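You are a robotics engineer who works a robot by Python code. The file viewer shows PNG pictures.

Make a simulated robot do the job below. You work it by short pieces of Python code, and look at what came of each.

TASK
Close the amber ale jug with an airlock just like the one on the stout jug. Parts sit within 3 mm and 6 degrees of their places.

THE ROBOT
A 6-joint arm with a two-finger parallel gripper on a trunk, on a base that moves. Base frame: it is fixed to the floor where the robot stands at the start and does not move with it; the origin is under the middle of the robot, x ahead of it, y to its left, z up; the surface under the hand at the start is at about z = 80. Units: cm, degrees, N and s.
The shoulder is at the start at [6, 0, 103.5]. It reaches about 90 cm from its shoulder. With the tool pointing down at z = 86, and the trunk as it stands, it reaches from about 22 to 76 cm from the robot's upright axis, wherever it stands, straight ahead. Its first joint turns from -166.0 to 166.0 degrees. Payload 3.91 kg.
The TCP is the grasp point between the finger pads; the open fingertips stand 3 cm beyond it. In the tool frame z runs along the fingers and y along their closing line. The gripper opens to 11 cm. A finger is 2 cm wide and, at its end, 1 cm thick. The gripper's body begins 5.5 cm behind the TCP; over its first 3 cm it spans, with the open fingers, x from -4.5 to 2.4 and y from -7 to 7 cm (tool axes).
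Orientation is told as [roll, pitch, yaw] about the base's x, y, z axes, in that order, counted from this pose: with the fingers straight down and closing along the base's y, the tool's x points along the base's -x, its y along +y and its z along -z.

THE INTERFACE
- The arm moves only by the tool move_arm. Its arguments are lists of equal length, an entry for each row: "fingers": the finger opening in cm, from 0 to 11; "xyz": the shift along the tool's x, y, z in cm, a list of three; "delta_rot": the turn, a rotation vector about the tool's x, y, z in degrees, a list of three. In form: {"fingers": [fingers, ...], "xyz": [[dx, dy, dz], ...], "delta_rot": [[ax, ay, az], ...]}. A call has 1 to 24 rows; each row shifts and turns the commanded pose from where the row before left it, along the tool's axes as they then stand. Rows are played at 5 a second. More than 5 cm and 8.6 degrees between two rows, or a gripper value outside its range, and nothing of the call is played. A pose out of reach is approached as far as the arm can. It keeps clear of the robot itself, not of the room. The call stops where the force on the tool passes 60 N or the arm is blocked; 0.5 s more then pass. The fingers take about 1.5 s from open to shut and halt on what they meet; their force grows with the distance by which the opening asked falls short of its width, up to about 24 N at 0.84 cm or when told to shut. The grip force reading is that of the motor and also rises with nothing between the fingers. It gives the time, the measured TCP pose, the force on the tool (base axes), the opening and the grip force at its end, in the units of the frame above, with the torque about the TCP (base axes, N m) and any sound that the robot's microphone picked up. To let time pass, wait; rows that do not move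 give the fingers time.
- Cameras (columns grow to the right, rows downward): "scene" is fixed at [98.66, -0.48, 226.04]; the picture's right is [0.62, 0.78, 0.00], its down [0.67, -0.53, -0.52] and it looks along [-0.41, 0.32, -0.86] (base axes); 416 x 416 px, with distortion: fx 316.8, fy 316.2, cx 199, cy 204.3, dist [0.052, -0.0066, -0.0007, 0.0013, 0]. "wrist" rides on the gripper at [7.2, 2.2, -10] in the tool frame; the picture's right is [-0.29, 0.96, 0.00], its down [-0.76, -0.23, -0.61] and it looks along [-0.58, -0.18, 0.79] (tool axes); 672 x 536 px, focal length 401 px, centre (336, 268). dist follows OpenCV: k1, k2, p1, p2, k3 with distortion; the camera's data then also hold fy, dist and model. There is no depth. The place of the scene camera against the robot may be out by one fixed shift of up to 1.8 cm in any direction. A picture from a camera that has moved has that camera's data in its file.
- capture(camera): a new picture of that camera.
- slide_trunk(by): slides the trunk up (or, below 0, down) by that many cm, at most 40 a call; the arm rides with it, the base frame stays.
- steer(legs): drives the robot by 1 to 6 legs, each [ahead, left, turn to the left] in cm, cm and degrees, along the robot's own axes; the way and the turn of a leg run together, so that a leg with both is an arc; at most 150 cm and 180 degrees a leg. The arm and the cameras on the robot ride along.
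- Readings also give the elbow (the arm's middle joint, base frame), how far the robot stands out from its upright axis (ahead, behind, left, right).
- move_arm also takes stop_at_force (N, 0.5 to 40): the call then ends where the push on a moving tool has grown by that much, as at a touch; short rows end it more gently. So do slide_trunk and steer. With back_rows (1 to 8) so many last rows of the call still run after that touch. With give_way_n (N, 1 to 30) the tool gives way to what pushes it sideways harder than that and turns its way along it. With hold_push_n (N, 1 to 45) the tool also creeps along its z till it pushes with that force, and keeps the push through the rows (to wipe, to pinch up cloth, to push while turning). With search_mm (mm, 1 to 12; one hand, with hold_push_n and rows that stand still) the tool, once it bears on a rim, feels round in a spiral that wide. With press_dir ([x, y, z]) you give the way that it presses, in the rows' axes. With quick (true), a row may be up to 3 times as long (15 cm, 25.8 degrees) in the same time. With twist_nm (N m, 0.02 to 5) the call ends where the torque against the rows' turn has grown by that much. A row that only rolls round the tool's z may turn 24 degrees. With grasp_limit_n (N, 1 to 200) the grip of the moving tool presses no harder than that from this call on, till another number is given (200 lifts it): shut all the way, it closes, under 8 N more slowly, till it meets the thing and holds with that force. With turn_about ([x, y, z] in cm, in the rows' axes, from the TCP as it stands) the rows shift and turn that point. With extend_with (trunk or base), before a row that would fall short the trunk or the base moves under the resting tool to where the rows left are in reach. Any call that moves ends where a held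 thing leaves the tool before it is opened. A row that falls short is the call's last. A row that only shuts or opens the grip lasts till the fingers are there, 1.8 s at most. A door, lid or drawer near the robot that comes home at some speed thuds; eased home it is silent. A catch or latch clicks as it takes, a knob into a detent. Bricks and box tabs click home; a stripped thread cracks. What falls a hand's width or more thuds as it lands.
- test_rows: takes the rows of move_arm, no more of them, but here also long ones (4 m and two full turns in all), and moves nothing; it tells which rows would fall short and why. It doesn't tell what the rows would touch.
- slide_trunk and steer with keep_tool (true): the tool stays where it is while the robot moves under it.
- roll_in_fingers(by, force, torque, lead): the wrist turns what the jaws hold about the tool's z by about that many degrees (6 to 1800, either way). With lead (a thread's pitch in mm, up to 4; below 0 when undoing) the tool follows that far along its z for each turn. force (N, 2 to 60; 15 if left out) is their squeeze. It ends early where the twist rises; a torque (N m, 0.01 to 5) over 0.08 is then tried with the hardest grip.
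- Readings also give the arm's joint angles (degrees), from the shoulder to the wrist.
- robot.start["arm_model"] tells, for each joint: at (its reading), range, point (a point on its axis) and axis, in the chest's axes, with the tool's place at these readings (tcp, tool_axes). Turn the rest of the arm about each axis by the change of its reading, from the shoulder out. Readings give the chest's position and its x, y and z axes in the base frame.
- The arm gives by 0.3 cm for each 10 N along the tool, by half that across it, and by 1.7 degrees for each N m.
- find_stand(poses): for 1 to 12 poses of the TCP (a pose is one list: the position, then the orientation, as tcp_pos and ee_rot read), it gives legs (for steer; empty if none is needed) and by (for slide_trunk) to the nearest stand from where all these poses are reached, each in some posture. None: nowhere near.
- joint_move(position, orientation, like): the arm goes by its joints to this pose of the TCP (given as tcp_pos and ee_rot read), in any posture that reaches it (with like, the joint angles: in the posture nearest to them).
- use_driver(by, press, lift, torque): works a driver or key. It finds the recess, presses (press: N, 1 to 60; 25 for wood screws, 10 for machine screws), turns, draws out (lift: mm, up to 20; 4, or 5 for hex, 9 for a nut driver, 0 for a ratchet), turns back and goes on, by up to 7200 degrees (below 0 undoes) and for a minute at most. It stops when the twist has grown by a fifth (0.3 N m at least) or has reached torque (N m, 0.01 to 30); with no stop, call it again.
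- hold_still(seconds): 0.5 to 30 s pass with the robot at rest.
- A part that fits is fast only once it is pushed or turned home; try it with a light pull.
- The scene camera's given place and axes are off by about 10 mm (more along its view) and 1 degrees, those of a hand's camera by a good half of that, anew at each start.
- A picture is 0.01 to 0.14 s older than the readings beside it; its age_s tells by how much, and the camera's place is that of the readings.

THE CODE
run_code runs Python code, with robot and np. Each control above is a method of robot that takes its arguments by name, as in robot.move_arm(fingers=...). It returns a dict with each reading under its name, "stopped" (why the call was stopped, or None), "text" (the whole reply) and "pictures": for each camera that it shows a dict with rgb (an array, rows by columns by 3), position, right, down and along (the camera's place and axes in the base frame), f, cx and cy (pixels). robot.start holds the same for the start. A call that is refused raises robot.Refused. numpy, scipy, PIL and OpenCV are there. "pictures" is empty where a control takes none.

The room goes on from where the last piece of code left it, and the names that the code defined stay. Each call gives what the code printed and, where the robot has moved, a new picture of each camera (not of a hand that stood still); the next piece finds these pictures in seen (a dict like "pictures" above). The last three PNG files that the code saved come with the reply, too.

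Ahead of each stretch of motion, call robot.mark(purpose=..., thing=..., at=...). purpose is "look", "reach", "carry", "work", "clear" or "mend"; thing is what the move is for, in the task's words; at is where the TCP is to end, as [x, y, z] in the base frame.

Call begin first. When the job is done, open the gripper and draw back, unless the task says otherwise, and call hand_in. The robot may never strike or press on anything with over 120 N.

Request:
begin()

```text
The code runs in /workdir/runs/start0.
clock: 0.0
tcp_pos: [27.2, -17.81, 114.51]
ee_rot: [-0.1, 0.0, 0.0]
ft_force: [-0.3, 0.3, 0.4]
moment: [0.03, 0.02, 0.02]
grip_width: 10.98
gripper_force: 0.1
joint angles: [40.0, -4.3, 0.0, 96.9, 0.0, 87.5, -40.0]
elbow: [1.46, 3.8, 139.59]
trunk travel left (down, up): [-47.5, 11.5]
robot x, y, heading: [0.1, -0.13, 0.3]
stands out: [32.7, 29.6, 29.6, 29.6]
chest position: [0.05, 0.12, 103.43]
chest axes: [[1.0, 0.0, 0.0], [0.0, 1.0, -0.0002], [0.0, 0.0002, 1.0]]
at 0 s; pictures: scene, wrist
```

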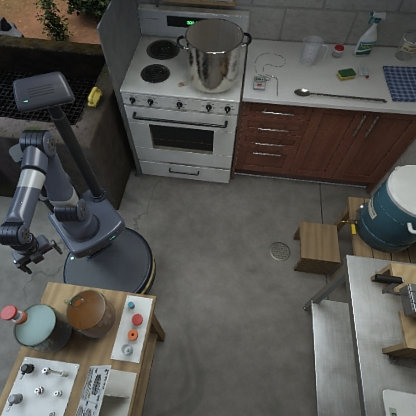

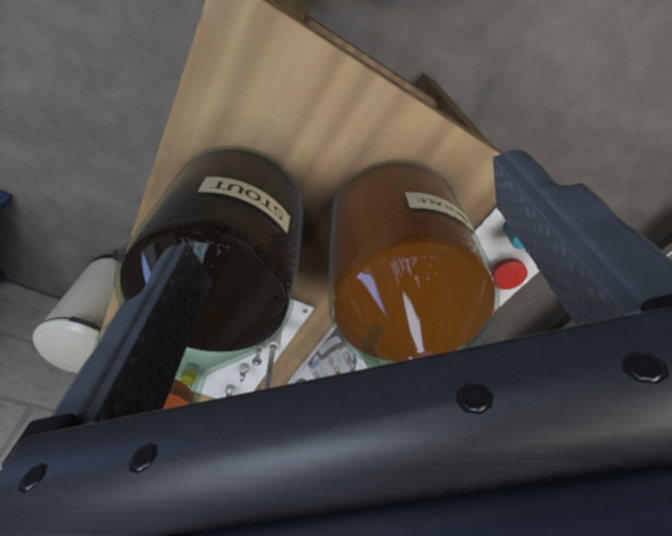

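```python
from PIL import Image
import cv2
print(robot.start.keys())
for k,v in robot.start.items():
    if k not in('pictures','text'): print(k,v)
for c,p in robot.start['pictures'].items():
    print(c,{k:v for k,v in p.items() if k!='rgb'})
s=robot.start['pictures']['scene']['rgb']
Image.fromarray(s[256:416,0:180]).resize((1260,1120),Image.BICUBIC).save('a.png')
Image.fromarray(s).resize((1248,1248),Image.BICUBIC).save('b.png')
Image.fromarray(robot.start['pictures']['wrist']['rgb']).resize((1344,1072),Image.BICUBIC).save('c.png')
```

```text
dict_keys(['stopped', 'text', 'clock', 'tcp_pos', 'ee_rot', 'ft_force', 'moment', 'grip_width', 'gripper_force', 'joint angles', 'elbow', 'trunk travel left (down, up)', 'robot x, y, heading', 'stands out', 'chest position', 'chest axes', 'pictures', 'arm_model'])
stopped None
clock 0.0
tcp_pos [27.2, -17.81, 114.51]
ee_rot [-0.1, 0.0, 0.0]
ft_force [-0.3, 0.3, 0.4]
moment [0.03, 0.02, 0.02]
grip_width 10.98
gripper_force 0.1
joint angles [40.0, -4.3, 0.0, 96.9, 0.0, 87.5, -40.0]
elbow [1.46, 3.8, 139.59]
trunk travel left (down, up) [-47.5, 11.5]
robot x, y, heading [0.1, -0.13, 0.3]
stands out [32.7, 29.6, 29.6, 29.6]
chest position [0.05, 0.12, 103.43]
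chest axes [[1.0, 0.0, 0.0], [0.0, 1.0, -0.0002], [0.0, 0.0002, 1.0]]
arm_model {'at': [39.97, -4.32, 0.0, 96.85, 0.0, 87.47, -39.97], 'range': [[-164.0, 164.0], [-84.0, 118.0], [0.0, 0.0], [2.0, 152.0], [-164.0, 164.0], [-115.0, 115.0], [-172.0, 172.0]], 'point': [[6.0, -0.02, -16.55], [6.0, -0.02, 0.02], [5.37, 0.5, 10.9], [1.61, 3.65, 36.09], [9.74, -3.16, 32.61], [27.24, -17.83, 31.6], [27.24, -17.83, 24.6]], 'axis': [[0.0, 0.0002, -1.0], [0.6423, 0.7664, 0.0002], [0.0, 0.0, 0.0], [0.6423, 0.7664, 0.0002], [0.7657, -0.6417, -0.0444], [0.6423, 0.7664, 0.0001], [-0.0001, 0.0002, -1.0]], 'slides': [False, False, False, False, False, False, False], 'tcp': [27.23, -17.82, 11.1], 'tool_axes': [[-1.0, 0.0, 0.0001], [0.0, 1.0, 0.0002], [-0.0001, 0.0002, -1.0]]}
scene {'position': array([ 98.66,  -0.48, 226.04]), 'right': array([0.6226, 0.7825, 0.    ]), 'down': array([ 0.6695, -0.5327, -0.5176]), 'along': array([-0.405 ,  0.3223, -0.8556]), 'f': 316.8, 'cx': 199.0, 'cy': 204.3, 'fy': 316.2, 'dist': array([ 0.052 , -0.0066, -0.0007,  0.0013,  0.    ]), 'model': 'radial', 'age_s': 0.115}
wrist {'position': array([ 20.06, -15.64, 124.63]), 'right': array([2.903e-01, 9.570e-01, 4.000e-04]), 'down': array([ 0.7606, -0.231 ,  0.6067]), 'along': array([ 0.5807, -0.1758, -0.7949]), 'f': 400.8, 'cx': 336.0, 'cy': 268.0, 'age_s': 0.131}
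at 0 s; pictures: a.png, b.png, c.png
```

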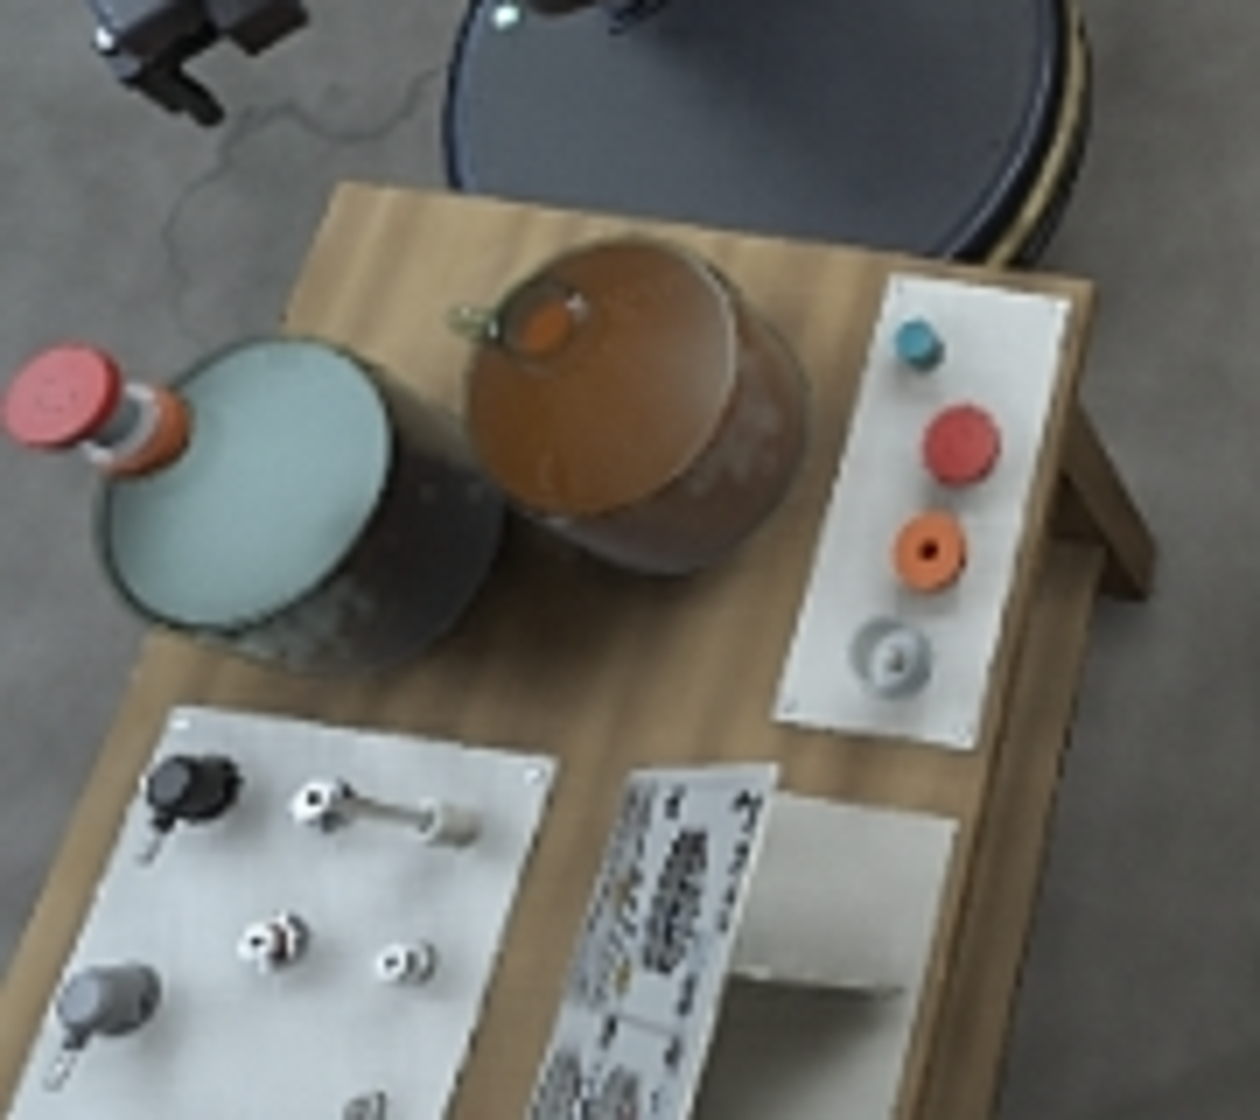

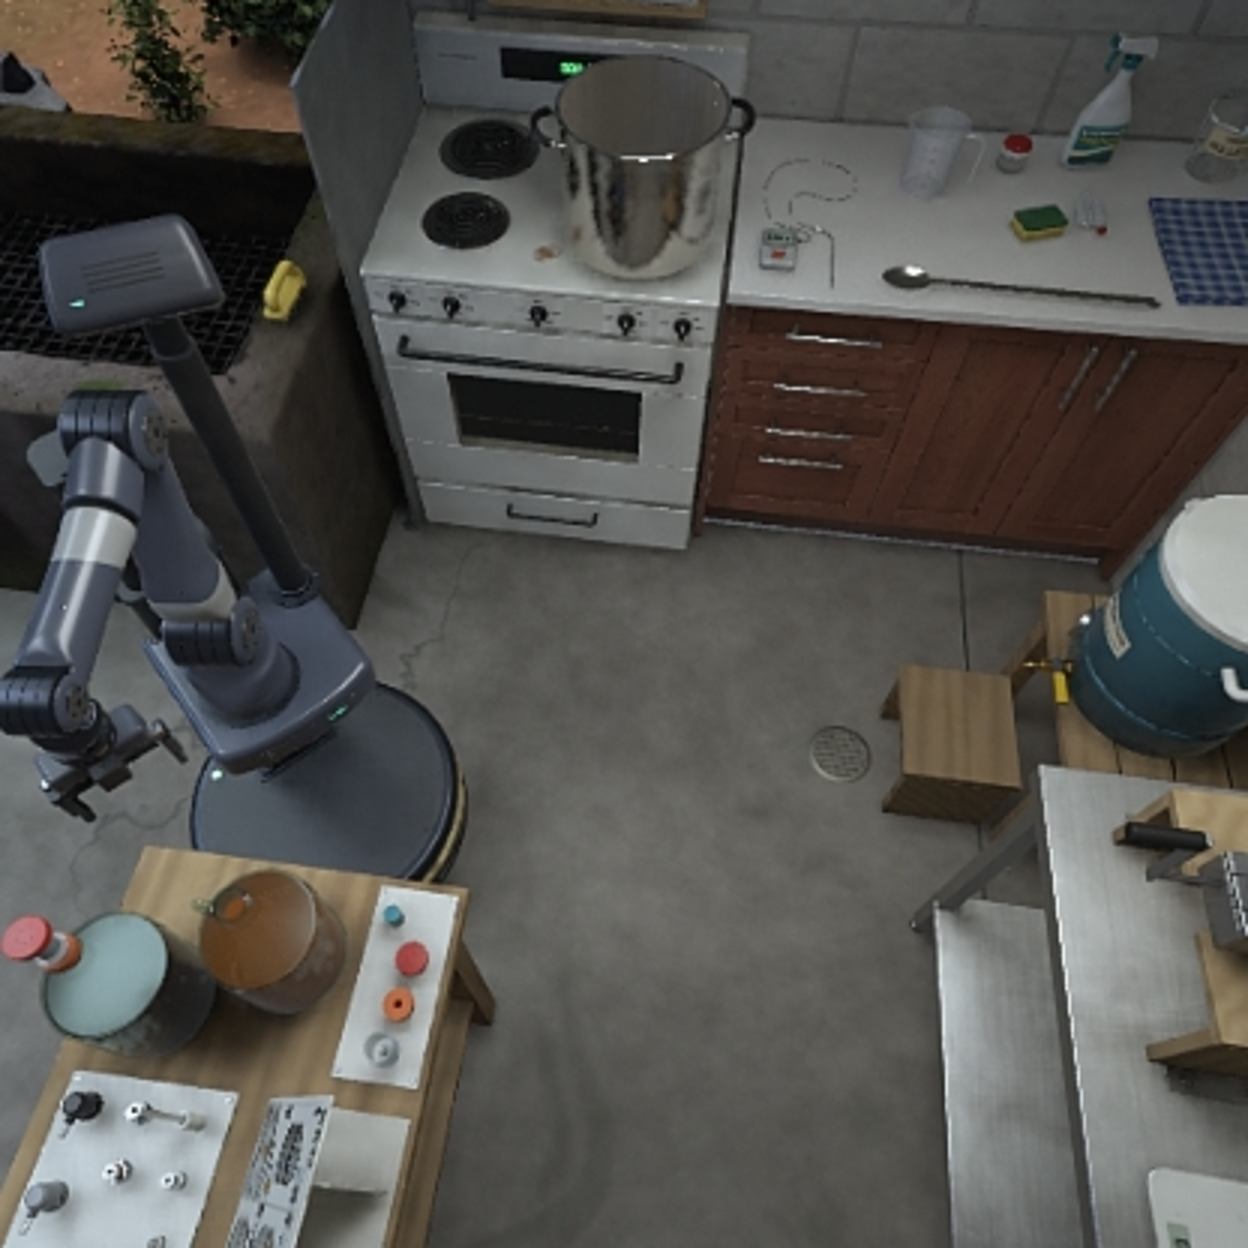

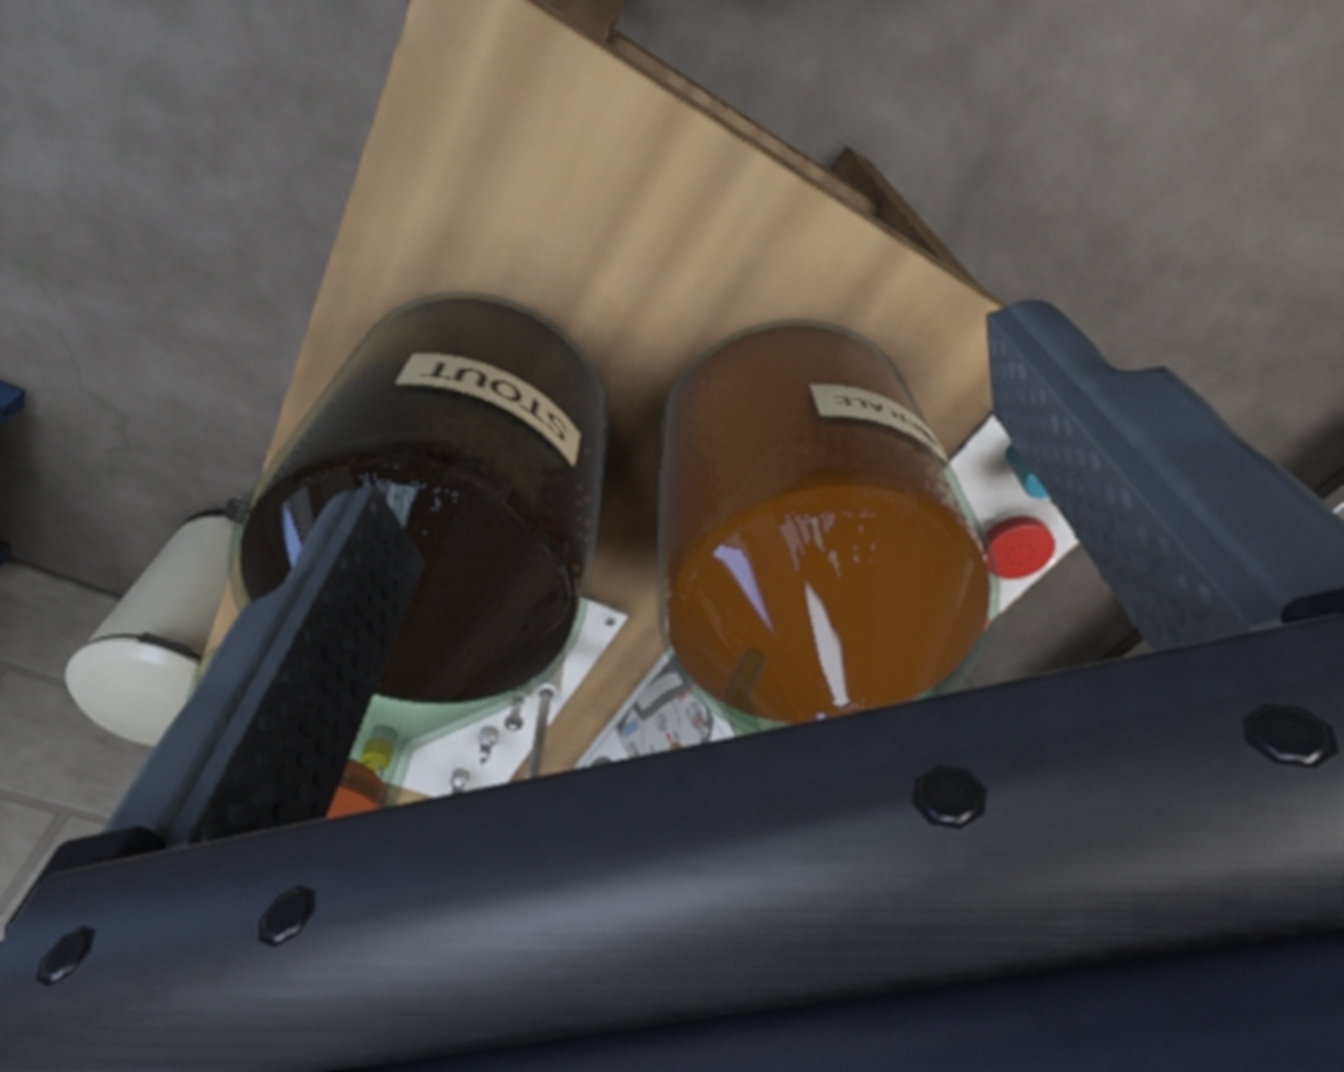

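```python
from scipy.spatial.transform import Rotation as Rot
np.set_printoptions(precision=2,suppress=True,linewidth=150)
def ray(p,u,v):
    f=p['f'];fy=p.get('fy',f)
    if 'dist' in p:
        K=np.array([[f,0,p['cx']],[0,fy,p['cy']],[0,0,1.]])
        x,y=cv2.undistortPoints(np.array([[[u,v]]],float),K,np.array(p['dist']))[0,0]
    else: x,y=(u-p['cx'])/f,(v-p['cy'])/fy
    d=x*np.array(p['right'])+y*np.array(p['down'])+np.array(p['along'])
    return np.array(p['position'],float),d/np.linalg.norm(d)
def onz(p,u,v,z):
    o,d=ray(p,u,v);return o+d*(z-o[2])/d[2]
def proj(p,P):
    P=np.atleast_2d(P)-np.array(p['position'])
    x=P@p['right']/(P@p['along']);y=P@p['down']/(P@p['along'])
    if 'dist' in p:
        k1,k2,p1,p2,k3=p['dist'];r2=x*x+y*y;s=1+k1*r2+k2*r2**2+k3*r2**3
        x,y=x*s+2*p1*x*y+p2*(r2+2*x*x),y*s+p1*(r2+2*y*y)+2*p2*x*y
    return np.c_[p['cx']+p['f']*x,p['cy']+p.get('fy',p['f'])*y]
def tri(rs):
    A=np.zeros((3,3));b=np.zeros(3)
    for o,d in rs:
        M=np.eye(3)-np.outer(d,d);A+=M;b+=M@o
    P=np.linalg.solve(A,b)
    return P,[np.linalg.norm(np.cross(P-o,d)) for o,d in rs]
S0=robot.start['pictures']['scene'];W0=robot.start['pictures']['wrist']
def sa(x,y): return (x+.5)/7-.5,256+(y+.5)/7-.5
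def wc(x,y): return (x+.5)/2-.5,(y+.5)/2-.5
print('red cap',tri([ray(S0,*sa(961,443)),ray(W0,*wc(1021,551))]))
print('tbl corner',tri([ray(S0,*sa(1094,282)),ray(W0,*wc(1004,308))]))
print('mat corner',tri([ray(S0,*sa(557,759)),ray(W0,*wc(627,614))]))
print('mat screw',tri([ray(S0,*sa(533,774)),ray(W0,*wc(609,622))]))
for n,q in dict(teal=(915,343),red=(961,443),bung=(929,551),body=(890,657),t1=(340,182),t2=(1094,282),m1=(890,275),m2=(1072,298),m3=(975,748),m4=(776,720),amberneck=(540,320),stoutcap=(60,395),stoutbung=(135,430)).items():
    print(n,[onz(S0,*sa(*q),z) for z in (76,80,84,105,110,120)])
```

```text
red cap (array([59.15, -3.18, 82.2 ]), [np.float64(0.3275973074622813), np.float64(0.3275973074622838)])
tbl corner (array([51.1 ,  6.5 , 61.13]), [np.float64(3.4167278010272573), np.float64(3.416727801027262)])
mat corner (array([ 58.74, -31.05,  79.99]), [np.float64(0.0987693681154187), np.float64(0.09876936811539701)])
mat screw (array([ 58.69, -32.4 ,  80.48]), [np.float64(0.057780255299871845), np.float64(0.05778025529985003)])
teal [array([50.31, -2.6 , 76.  ]), array([51.6 , -2.54, 80.  ]), array([52.89, -2.49, 84.  ]), array([ 59.66,  -2.19, 105.  ]), array([ 61.27,  -2.12, 110.  ]), array([ 64.49,  -1.98, 120.  ])]
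red [array([57.54, -3.62, 76.  ]), array([58.63, -3.54, 80.  ]), array([59.73, -3.46, 84.  ]), array([ 65.49,  -3.02, 105.  ]), array([ 66.86,  -2.91, 110.  ]), array([ 69.6,  -2.7, 120. ])]
bung [array([61.75, -8.66, 76.  ]), array([62.74, -8.44, 80.  ]), array([63.72, -8.22, 84.  ]), array([ 68.89,  -7.08, 105.  ]), array([ 70.12,  -6.81, 110.  ]), array([ 72.58,  -6.26, 120.  ])]
body [array([ 65.39, -13.72,  76.  ]), array([ 66.28, -13.36,  80.  ]), array([ 67.17, -13.01,  84.  ]), array([ 71.82, -11.16, 105.  ]), array([ 72.93, -10.72, 110.  ]), array([ 75.15,  -9.83, 120.  ])]
t1 [array([ 16.6 , -27.21,  76.  ]), array([ 18.79, -26.5 ,  80.  ]), array([ 20.98, -25.78,  84.  ]), array([ 32.46, -22.04, 105.  ]), array([ 35.2 , -21.15, 110.  ]), array([ 40.66, -19.37, 120.  ])]
t2 [array([54.4 ,  8.85, 76.  ]), array([55.58,  8.6 , 80.  ]), array([56.76,  8.36, 84.  ]), array([ 62.95,   7.05, 105.  ]), array([ 64.43,   6.74, 110.  ]), array([ 67.38,   6.12, 120.  ])]
m1 [array([45.46, -1.54, 76.  ]), array([46.88, -1.51, 80.  ]), array([48.3 , -1.48, 84.  ]), array([ 55.74,  -1.33, 105.  ]), array([ 57.51,  -1.3 , 110.  ]), array([ 61.06,  -1.23, 120.  ])]
m2 [array([54.35,  7.11, 76.  ]), array([55.53,  6.91, 80.  ]), array([56.72,  6.71, 84.  ]), array([ 62.92,   5.64, 105.  ]), array([ 64.39,   5.39, 110.  ]), array([ 67.35,   4.88, 120.  ])]
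m3 [array([ 72.84, -12.33,  76.  ]), array([ 73.53, -12.02,  80.  ]), array([ 74.22, -11.7 ,  84.  ]), array([ 77.83, -10.04, 105.  ]), array([ 78.69,  -9.65, 110.  ]), array([ 80.41,  -8.86, 120.  ])]
m4 [array([ 64.03, -20.85,  76.  ]), array([ 64.95, -20.31,  80.  ]), array([ 65.88, -19.76,  84.  ]), array([ 70.72, -16.91, 105.  ]), array([ 71.88, -16.23, 110.  ]), array([ 74.19, -14.88, 120.  ])]
amberneck [array([ 33.52, -21.01,  76.  ]), array([ 35.26, -20.46,  80.  ]), array([ 36.99, -19.92,  84.  ]), array([ 46.11, -17.04, 105.  ]), array([ 48.28, -16.36, 110.  ]), array([ 52.62, -14.99, 120.  ])]
stoutcap [array([ 18.54, -46.88,  76.  ]), array([ 20.67, -45.64,  80.  ]), array([ 22.81, -44.4 ,  84.  ]), array([ 34.02, -37.91, 105.  ]), array([ 36.69, -36.36, 110.  ]), array([ 42.03, -33.27, 120.  ])]
stoutbung [array([ 23.64, -44.05,  76.  ]), array([ 25.64, -42.89,  80.  ]), array([ 27.64, -41.72,  84.  ]), array([ 38.14, -35.63, 105.  ]), array([ 40.64, -34.17, 110.  ]), array([ 45.64, -31.27, 120.  ])]
at 0 s; pictures: none, as the robot has not moved
```

```python
def crop(p,x0,y0,x1,y1,k,name,rot=False):
    im=Image.fromarray(p['rgb'][y0:y1,x0:x1]).resize(((x1-x0)*k,(y1-y0)*k),Image.LANCZOS)
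    if rot: im=im.rotate(180)
    im.save(name)
crop(S0,0,285,100,350,12,'a.png')
crop(S0,105,290,160,365,14,'b.png')
crop(W0,140,300,380,430,5,'c.png')
```

```text
at 0 s; pictures: a.png, b.png, c.png
```

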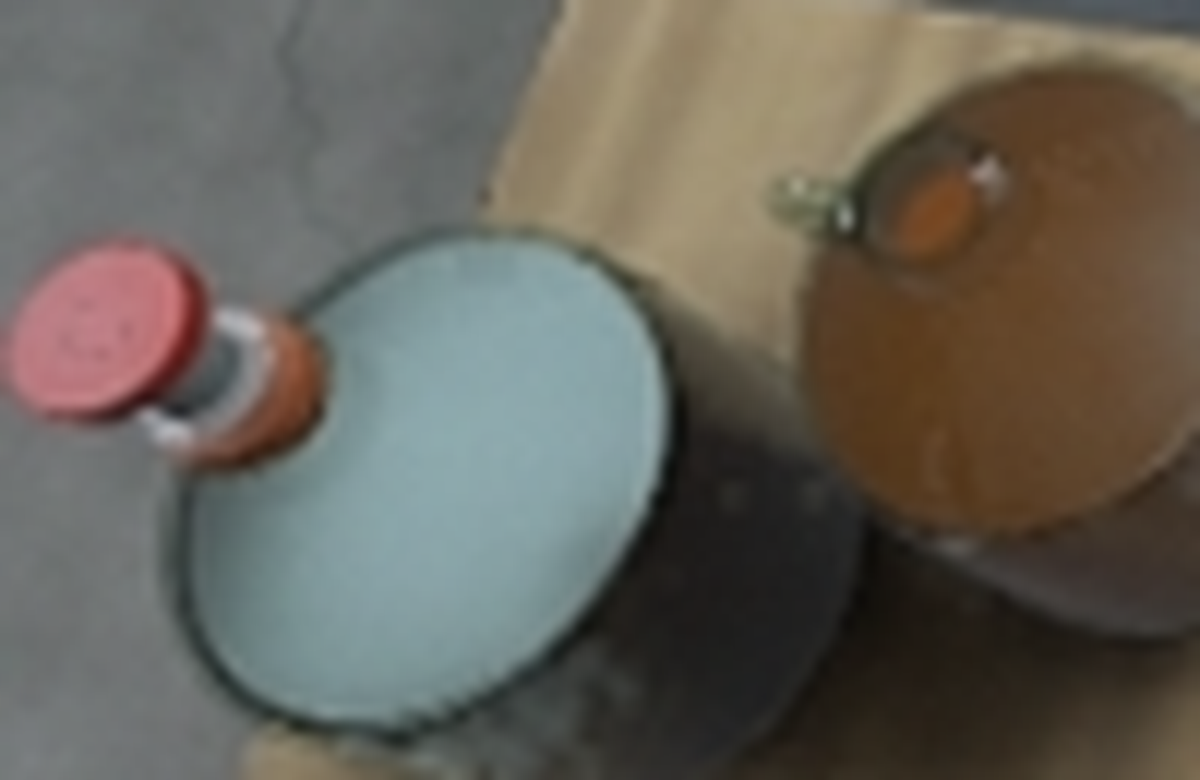

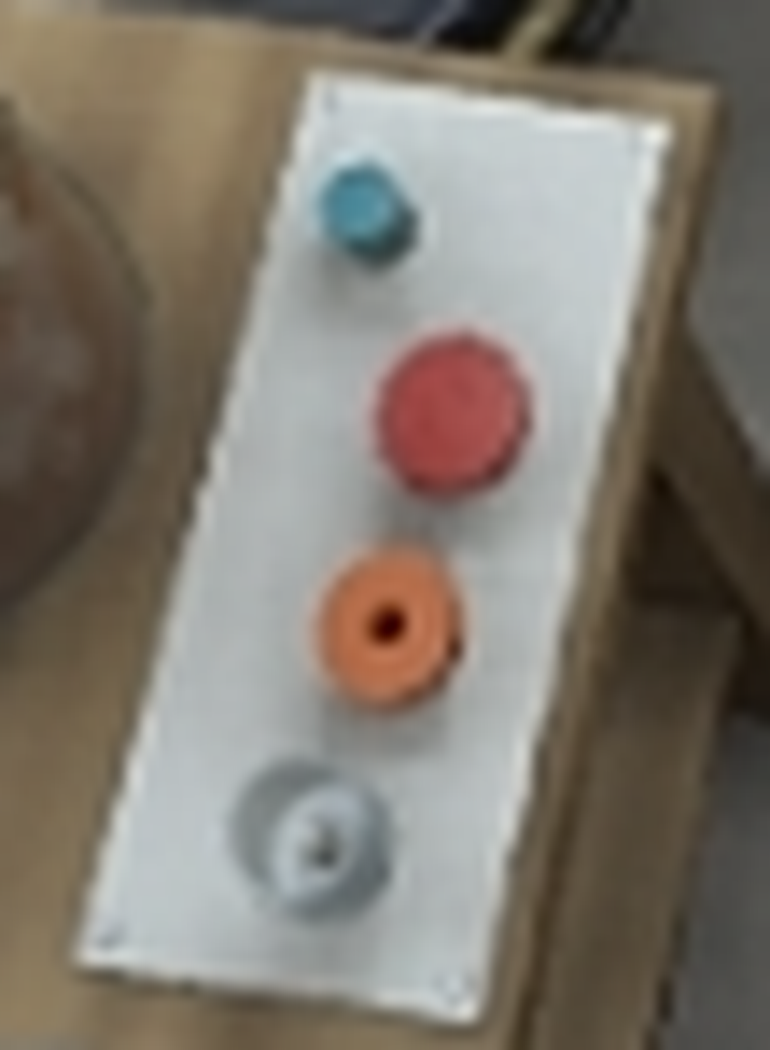

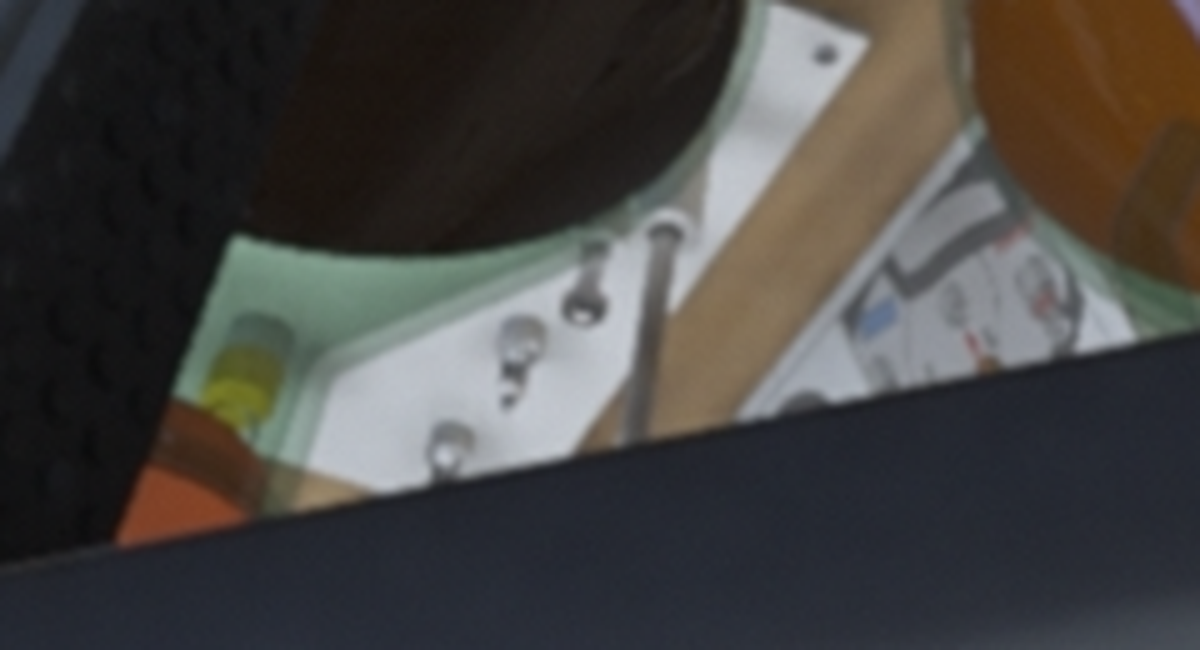

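```python
from scipy.optimize import least_squares
def circ(P):
    P=np.array(P)[:,:2];A=np.c_[2*P,np.ones(len(P))];s=np.linalg.lstsq(A,(P**2).sum(1),rcond=None)[0]
    r=np.sqrt(s[2]+s[0]**2+s[1]**2);return s[:2],r,np.std(np.linalg.norm(P-s[:2],axis=1))
def cp(pts,x0,y0,k): return [(x0+(x+.5)/k-.5,y0+(y+.5)/k-.5) for x,y in pts]
capS=cp([(5,365),(25,300),(70,255),(125,240),(170,265),(183,310),(160,365),(110,408),(55,418),(15,398)],0,285,12)
capM=cp([(375,420),(395,360),(455,333),(510,360),(525,410),(500,465),(445,492),(393,470)],105,290,14)
print(circ([onz(S0,*q,82.2) for q in capM]))
for z in (110,115,120,125): print(z,circ([onz(S0,*q,z) for q in capS]))
# jug bases in wrist picture
ab=[(668,400),(700,358),(750,330),(800,321),(850,333),(890,365)]
sb=[(385,315),(420,297),(460,293),(510,305),(560,338),(595,385)]
for b in(ab,sb): print('base',circ([onz(W0,*wc(*q),80.5) for q in b]))
neck=cp([(865,215),(885,160),(935,130),(985,140),(1005,185),(985,240),(935,272),(885,262)],0,285,12)
for z in (104,107,110,113): print(z,circ([onz(S0,*q,z) for q in neck]))
```

```text
(array([59.19, -3.58]), np.float64(2.323243440737836), np.float64(0.036287189859038824))
110 (array([ 36.51, -36.56]), np.float64(2.4475514716245828), np.float64(0.04851130486773722))
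115 (array([ 39.19, -35.01]), np.float64(2.342089929413552), np.float64(0.046421021135072495))
120 (array([ 41.86, -33.45]), np.float64(2.2366283872030883), np.float64(0.04433073740240001))
125 (array([ 44.54, -31.9 ]), np.float64(2.131166844992556), np.float64(0.0422404536697243))
base (array([ 47.01, -16.41]), np.float64(7.853290076696782), np.float64(0.03702325801473744))
base (array([ 39.84, -34.48]), np.float64(7.887935127244604), np.float64(0.05945903271921813))
104 (array([ 45.83, -16.95]), np.float64(2.1877491249858863), np.float64(0.03957440759295091))
107 (array([ 47.13, -16.55]), np.float64(2.1339696479706767), np.float64(0.03860158538073476))
110 (array([ 48.42, -16.14]), np.float64(2.080190170955569), np.float64(0.037628763168521026))
113 (array([ 49.72, -15.74]), np.float64(2.026410693940185), np.float64(0.036655940956305))
at 0 s; pictures: none, as the robot has not moved
```

```python
R0=np.diag([-1.,1,-1])
def RR(e): return Rot.from_euler('xyz',e,degrees=True).as_matrix()@R0
def EE(R): return Rot.from_matrix(R@R0).as_euler('xyz',degrees=True)
Rs=RR(robot.start['ee_rot']);ps=np.array(robot.start['tcp_pos'])
camT=dict(pos=Rs.T@(W0['position']-ps),right=Rs.T@W0['right'],down=Rs.T@W0['down'],along=Rs.T@W0['along'])
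print(camT)
def camat(p,e):
    R=RR(e);return dict(position=np.array(p)+R@camT['pos'],right=R@camT['right'],down=R@camT['down'],along=R@camT['along'],f=W0['f'],cx=336.,cy=268.)
last=robot.start
cmd=dict(p=ps.copy(),R=Rs.copy(),g=11.)
def sync(r):
    cmd['p']=np.array(r['tcp_pos'],float);cmd['R']=RR(r['ee_rot'])
def rows_for(poses):
    p,R=cmd['p'].copy(),cmd['R'].copy();F=[];X=[];D=[]
    for q,Q,g in poses:
        X.append([float(a) for a in R.T@(q-p)]);D.append([float(a) for a in Rot.from_matrix(R.T@Q).as_rotvec(degrees=True)]);F.append(float(g));p,R=q,Q
    return dict(fingers=F,xyz=X,delta_rot=D)
from scipy.spatial.transform import Slerp
from scipy.interpolate import PchipInterpolator
def path(wps,step=3.5,rstep=7.,n=None,ease=True):
    # wps: list of (p,e,g); smooth path through them
    P=[cmd['p']]+[np.array(w[0],float) for w in wps]
    Q=[cmd['R']]+[RR(w[1]) for w in wps];G=[cmd['g']]+[w[2] for w in wps]
    L=[max(np.linalg.norm(P[i+1]-P[i])/step,np.degrees(Rot.from_matrix(Q[i].T@Q[i+1]).magnitude())/rstep,1e-3) for i in range(len(wps))]
    t=np.r_[0,np.cumsum(L)]
    if n is None: n=max(1,int(np.ceil(t[-1]*(1.2 if ease else 1))))
    s=np.arange(1,n+1)/n
    if ease: s=0.65*s+0.35*(3*s**2-2*s**3)
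    s=np.clip(s*t[-1],0,t[-1])
    pp=PchipInterpolator(t,np.array(P))(s);qq=Slerp(t,Rot.from_matrix(np.array(Q)))(s).as_matrix();gg=np.interp(s,t,G)
    return list(zip(pp,qq,gg))
def show(r):
    print({k:r.get(k) for k in('stopped','clock','tcp_pos','ee_rot','ft_force','moment','grip_width','gripper_force','joint angles')})
    extra=[l for l in r['text'].split('\n') if not any(l.startswith(k) for k in('clock','tcp_pos','ee_rot','ft_force','moment','grip','joint','elbow','trunk','robot x','stands','chest'))]
    if extra: print(extra)
def play(poses,**kw):
    global last
    for i in range(0,len(poses),24):
        ch=poses[i:i+24]
        r=robot.move_arm(**rows_for(ch),**kw);last=r;cmd['g']=ch[-1][2]
        if r['stopped']: sync(r);break
        cmd['p'],cmd['R']=ch[-1][0].copy(),ch[-1][1].copy()
    show(r);return r
def go(wps,step=3.5,rstep=7.,n=None,ease=True,**kw): return play(path(wps,step,rstep,n,ease),**kw)
for p,e in [((33,-21,123),(0,-30,-5)),((35,-22,124),(0,-38,-15)),((36,-22,125),(0,-35,-20))]:
    c=camat(p,e);print(p,e,c['position'],proj(c,[[39.8,-34.5,116],[39.8,-34.5,105],[47,-16.5,107],[62.7,-8.4,82],[66.5,-13.4,84],[52,-2.5,83]]).round().tolist())
    print(robot.test_rows(**rows_for(path([(p,e,11)])))['text'])
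```

```text
{'pos': array([  7.14,   2.15, -10.12]), 'right': array([-0.29,  0.96, -0.  ]), 'down': array([-0.76, -0.23, -0.61]), 'along': array([-0.58, -0.17,  0.8 ])}
(33, -21, 123) (0, -30, -5) [ 21.99 -17.88 128.2 ] [[152.0, 256.0], [158.0, 121.0], [422.0, 119.0], [456.0, 31.0], [426.0, 79.0], [510.0, -77.0]]
every row is in reach
(35, -22, 124) (0, -38, -15) [ 24.1  -16.85 127.58] [[169.0, 210.0], [158.0, 62.0], [452.0, 15.0], [498.0, -105.0], [463.0, -34.0], [566.0, -285.0]]
every row is in reach
(36, -22, 125) (0, -35, -20) [ 25.78 -15.99 129.2 ] [[178.0, 202.0], [172.0, 64.0], [458.0, -5.0], [515.0, -116.0], [482.0, -40.0], [576.0, -309.0]]
every row is in reach
at 0 s; pictures: scene, wrist
```

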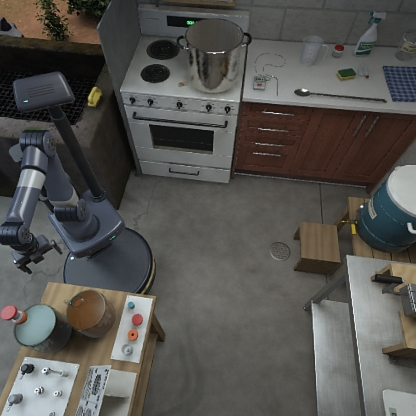

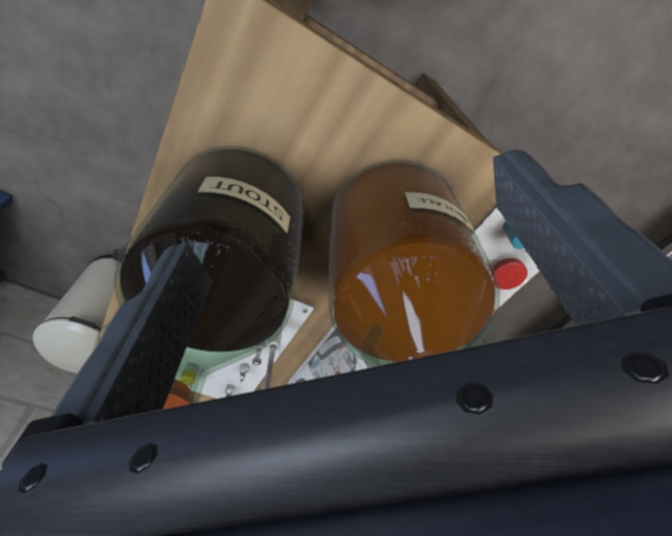

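```python
p,e=(34,-23,123),(0,-27,-24)
c=camat(p,e);print(c['position'],proj(c,[[39.8,-34.5,116],[39.8,-34.5,105],[47,-16.5,107],[62.7,-8.4,82],[66.5,-13.4,84]]).round().tolist())
robot.mark(purpose='look',thing='airlock on the stout jug',at=list(p))
r=go([(p,e,11)])
W1=robot.capture(camera='wrist')['pictures']['wrist']
Image.fromarray(W1['rgb']).resize((1344,1072),Image.BICUBIC).rotate(180).save('a.png')
```

```text
[ 24.86 -16.58 128.78] [[240.0, 260.0], [236.0, 135.0], [506.0, 62.0], [550.0, -41.0], [521.0, 26.0]]
{'stopped': None, 'clock': 1.8, 'tcp_pos': [33.93, -22.9, 123.04], 'ee_rot': [0.1, -26.8, -24.2], 'ft_force': [0.7, -0.2, 0.2], 'moment': [-0.02, 0.03, -0.01], 'grip_width': 10.98, 'gripper_force': 0.2, 'joint angles': [44.2, -5.2, 0.0, 86.9, 9.3, 73.2, -20.8]}
at 2 s; pictures: scene, wrist, a.png
```

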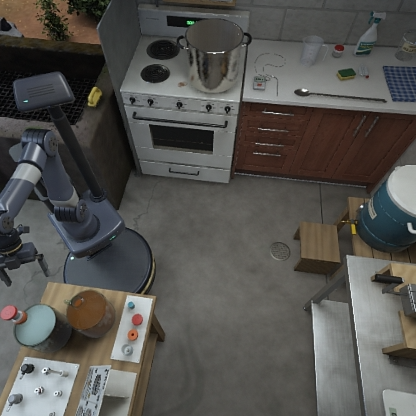

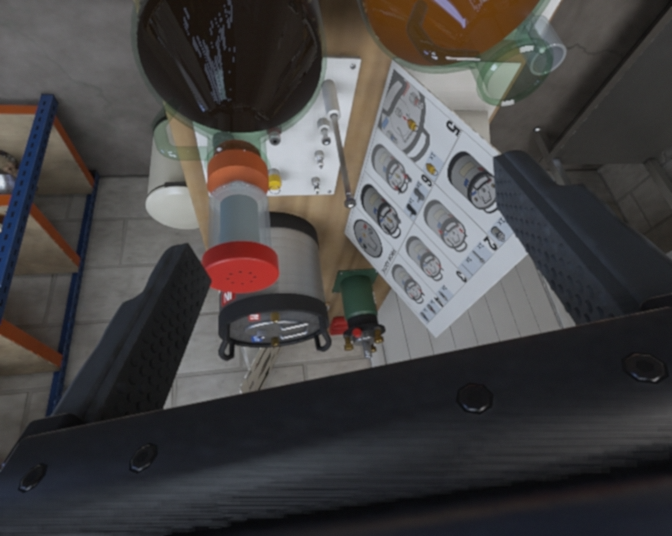

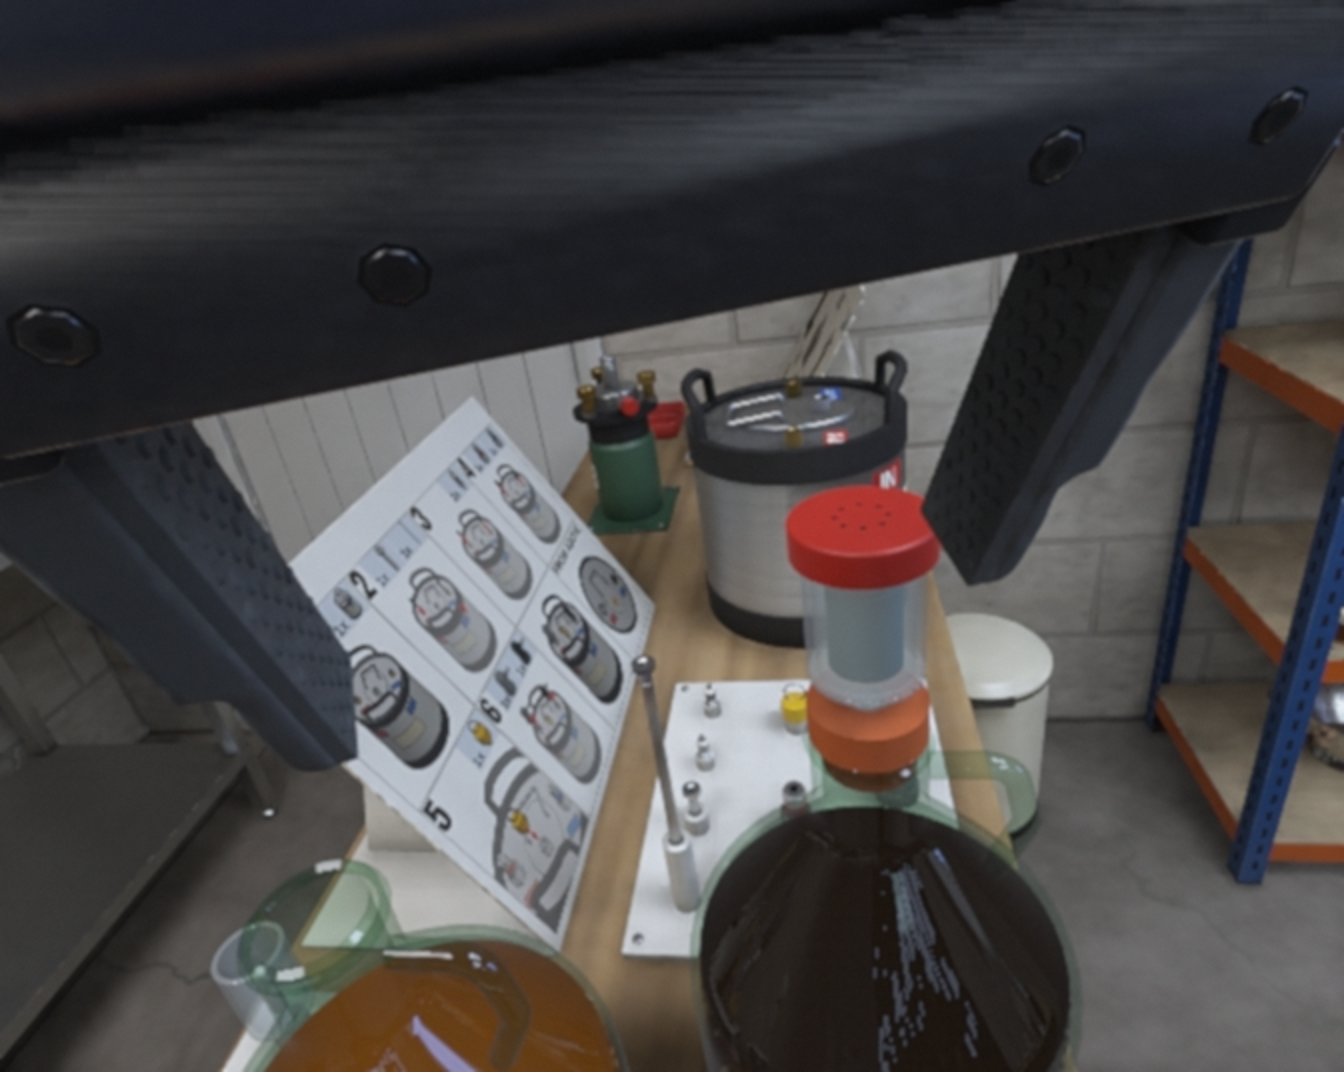

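```python
crop(W1,180,110,300,305,7,'a.png',True)
crop(W1,440,0,590,125,8,'b.png',True)
print({k:v for k,v in W1.items() if k!='rgb'})
```

```text
{'position': array([ 24.98, -16.48, 128.67]), 'right': array([0.63, 0.77, 0.13]), 'down': array([ 0.27, -0.38,  0.89]), 'along': array([ 0.73, -0.52, -0.45]), 'f': 400.8, 'cx': 336.0, 'cy': 268.0, 'age_s': 0.102}
at 2 s; pictures: a.png, b.png
```

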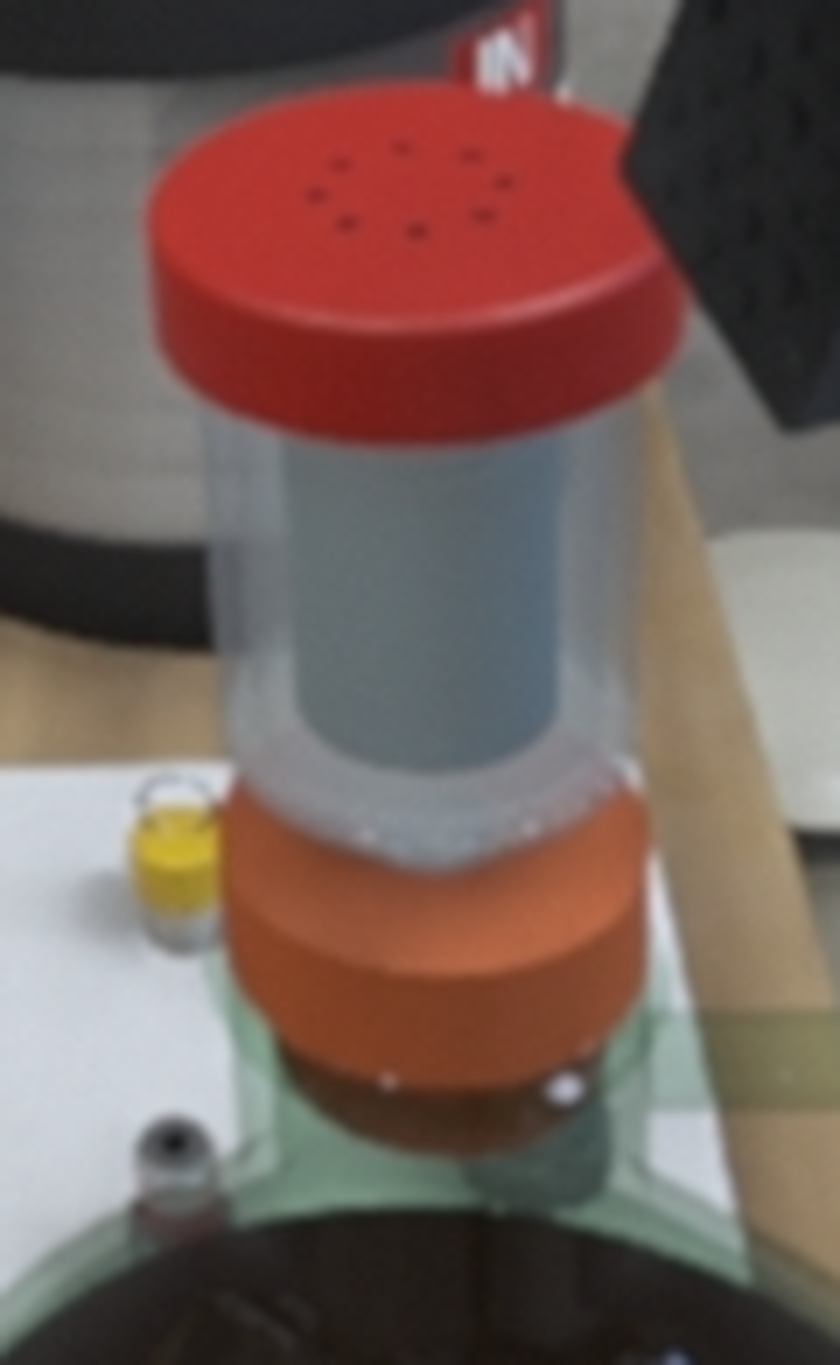

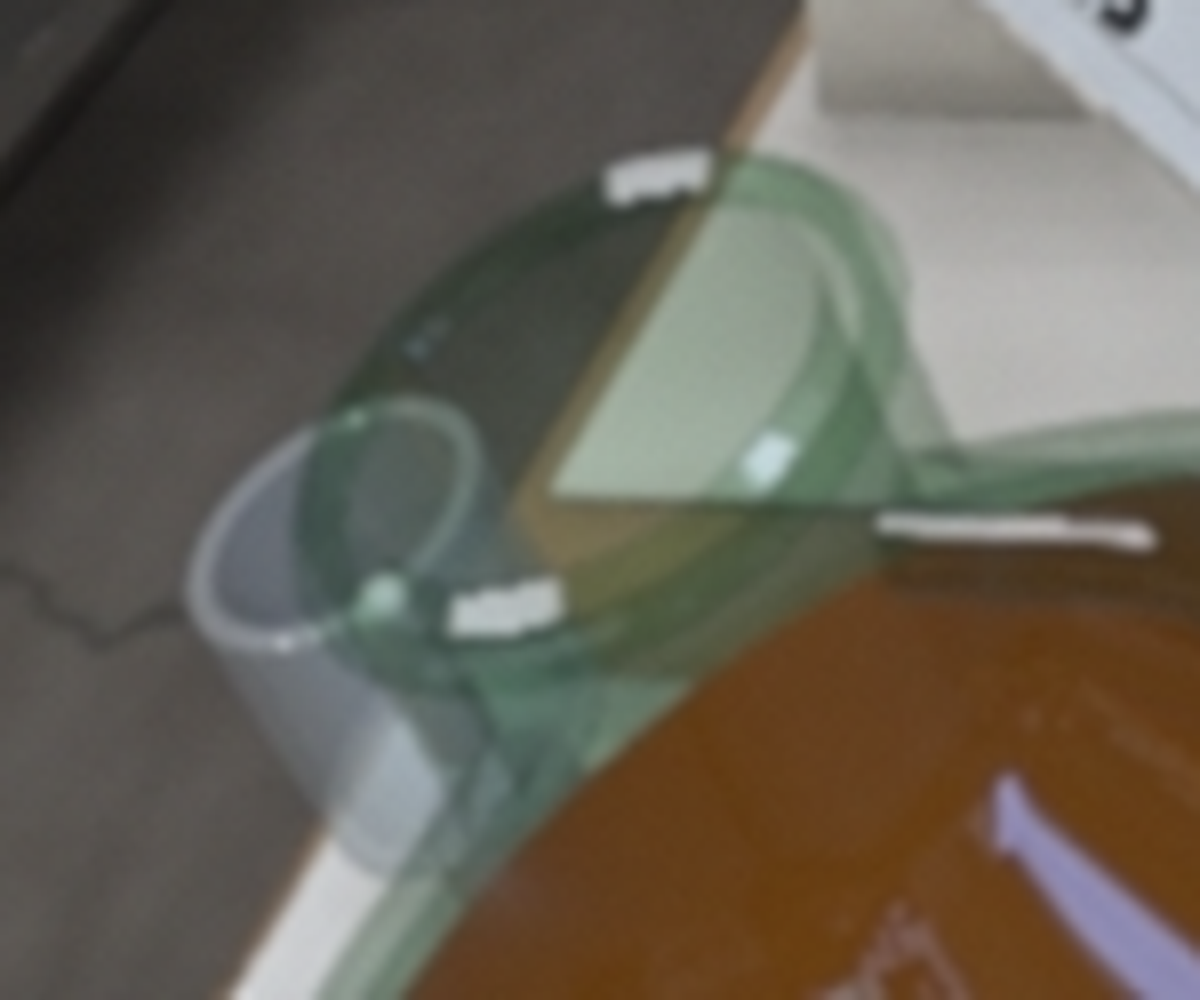

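```python
def cpr(pts,x0,y0,x1,y1,k): return [(x1-(x+.5)/k-.5,y1-(y+.5)/k-.5) for x,y in pts]
A=lambda pts:cpr(pts,180,110,300,305,7)
cc=A([(411,189)])[0]
print('cap centre',tri([ray(W1,*cc),ray(S0,*cp([(94,328)],0,285,12)[0])]))
ax=tri([ray(W1,*cc),ray(S0,*cp([(94,328)],0,285,12)[0])])[0]
def fitring(p,pts,axy=None,z=None,z0=100):
    # horizontal circle; axis given by range along view (axy) or z given
    if z is not None: return circ([onz(p,*q,z) for q in pts])
    def res(x): return [np.linalg.norm(onz(p,*q,x[0])[:2]-axy[:2])-x[1] for q in pts]
    s=least_squares(res,[z0,2]);return s.x,np.std(s.fun)
rings=dict(captop=[(147,222),(190,140),(300,93),(420,80),(540,98),(610,125),(655,252),(560,305),(400,328),(250,305),(175,265)],
 capbot=[(158,335),(200,395),(300,435),(420,447),(550,425),(640,380),(686,312)],
 floatbot=[(297,705),(330,745),(380,767),(430,773),(490,762),(540,730),(558,690)],
 bungtop=[(222,850),(245,905),(320,955),(430,976),(540,955),(620,900),(650,835)],
 bungbot=[(230,960),(260,1020),(330,1068),(430,1088),(540,1068),(610,1025),(646,960)],
 plugbot=[(280,1050),(320,1110),(390,1148),(450,1157),(520,1140),(580,1095)],
 bodybot=[(228,740),(260,795),(330,840),(560,825),(620,775),(637,720)])
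for k,v in rings.items(): print(k,fitring(W1,A(v),ax,z0=110))
B=lambda pts:cpr(pts,440,0,590,125,8)
nout=B([(297,520),(325,420),(410,305),(520,215),(620,168),(740,150),(830,180),(885,260),(875,350),(810,460),(700,560),(560,640),(440,660),(340,625)])
for z in(105,106,107,108): print(z,fitring(W1,nout,z=z))
bt=B([(188,585),(215,505),(300,430),(400,395),(465,420),(480,480),(440,555),(360,625),(270,652),(205,632)])
for z in(84,86,88,90): print(z,fitring(W1,bt,z=z))
```

```text
cap centre (array([ 40.05, -34.56, 116.91]), [np.float64(0.1882279832020786), np.float64(0.18822798320208556)])
captop (array([116.98,   2.42]), np.float64(0.10063412145508398))
capbot (array([115.77,   2.4 ]), np.float64(0.10471176084127429))
floatbot (array([108.84,   2.83]), np.float64(0.6632610193558971))
bungtop (array([109.7 ,   2.16]), np.float64(0.10775090378543489))
bungbot (array([108.24,   2.14]), np.float64(0.10435019876110115))
plugbot (array([106.74,   1.56]), np.float64(0.100373441297548))
bodybot (array([111.1 ,   2.05]), np.float64(0.1307999973632428))
105 (array([ 50.6 , -16.48]), np.float64(2.576668242592568), np.float64(0.03560679470287544))
106 (array([ 49.52, -16.48]), np.float64(2.4678102686768786), np.float64(0.03410249412396118))
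107 (array([ 48.43, -16.48]), np.float64(2.358952294761446), np.float64(0.032598193545048365))
108 (array([ 47.35, -16.48]), np.float64(2.2500943208446653), np.float64(0.031093892966134563))
84 (array([ 73.91, -12.28]), np.float64(2.3334721027763767), np.float64(0.05537959483995865))
86 (array([ 71.72, -12.47]), np.float64(2.228996073997656), np.float64(0.05290009652608911))
88 (array([ 69.53, -12.66]), np.float64(2.1245200452192554), np.float64(0.05042059821222106))
90 (array([ 67.34, -12.85]), np.float64(2.020044016440436), np.float64(0.04794109989834599))
at 2 s; pictures: none, as the robot has not moved
```

```python
def wr(x,y): return 671-((x+.5)/2-.5),535-((y+.5)/2-.5)
print('card top near',tri([ray(W1,*wr(200,640)),ray(S0,*sa(778,765))]))
print('card bot near',tri([ray(W1,*wr(560,950)),ray(S0,*sa(630,772))]))
print('matcorner',tri([ray(W1,*wr(624,953)),ray(S0,*sa(557,759)),ray(W0,*wc(627,614))]))
print('screw',tri([ray(W1,*wr(638,939)),ray(S0,*sa(533,774)),ray(W0,*wc(609,622))]))
print('body rim',tri([ray(W1,*B([(335,525)])[0]),ray(S0,*cp([(300,828)],105,290,14)[0])]))
liq=[(672,590),(720,525),(800,488),(880,488),(950,525),(987,590),(975,650),(920,700),(700,685)]
print(fitring(W0,[wc(*q) for q in liq],np.array([47.1,-16.45]),z0=98))
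for p,e in [((62.5,-7.5,98),(0,0,-70)),((62.5,-7.5,100),(0,0,-60))]:
    c=camat(p,e);print(c['position'],proj(c,[[52.5,-2.5,83],[59.2,-3.5,82],[63.5,-8.3,83],[67.3,-12.9,90],[67.3,-12.9,80]]).round().tolist())
```

```text
card top near (array([ 72.86, -17.5 , 106.76]), [np.float64(0.05131169399714125), np.float64(0.05131169399713735)])
card bot near (array([ 61.95, -28.41,  79.93]), [np.float64(0.1988755546023571), np.float64(0.19887555460236112)])
matcorner (array([ 58.69, -31.26,  79.96]), [np.float64(0.4045657087551415), np.float64(0.09992075459277308), np.float64(0.3063853930661293)])
screw (array([ 58.62, -32.56,  80.38]), [np.float64(0.3086306972411206), np.float64(0.08299168365672617), np.float64(0.23263428562637004)])
body rim (array([ 67.95, -12.69,  89.34]), [np.float64(0.06174287970474588), np.float64(0.061742879704746595)])
(array([97.08,  7.59]), np.float64(0.22674682681613056))
[ 62.08  -0.05 108.12] [[151.0, 8.0], [281.0, 35.0], [351.0, 130.0], [416.0, 258.0], [395.0, 180.0]]
[ 60.79  -0.24 110.12] [[177.0, -30.0], [297.0, 21.0], [347.0, 122.0], [392.0, 248.0], [378.0, 178.0]]
at 2 s; pictures: none, as the robot has not moved
```

```python
robot.mark(purpose='reach',thing='bung',at=[63.5,-8.3,85.2])
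r=go([((49,-13.5,120.5),(0,-12,-35),9.5),((59.5,-7.8,110),(0,-2,-43),8),((62.8,-7.6,98),(0,0,-45),7)])
W2=robot.capture(camera='wrist')['pictures']['wrist']
Image.fromarray(W2['rgb']).resize((1344,1072),Image.BICUBIC).rotate(180).save('a.png')
```

```text
{'stopped': None, 'clock': 6.0, 'tcp_pos': [62.89, -7.49, 98.12], 'ee_rot': [-0.1, -0.3, -44.8], 'ft_force': [-0.3, -1.2, 0.7], 'moment': [-0.02, 0.02, 0.03], 'grip_width': 6.97, 'gripper_force': 0.1, 'joint angles': [7.6, 48.5, 0.0, 55.6, -0.1, 75.7, 37.3]}
at 6 s; pictures: scene, wrist, a.png
```

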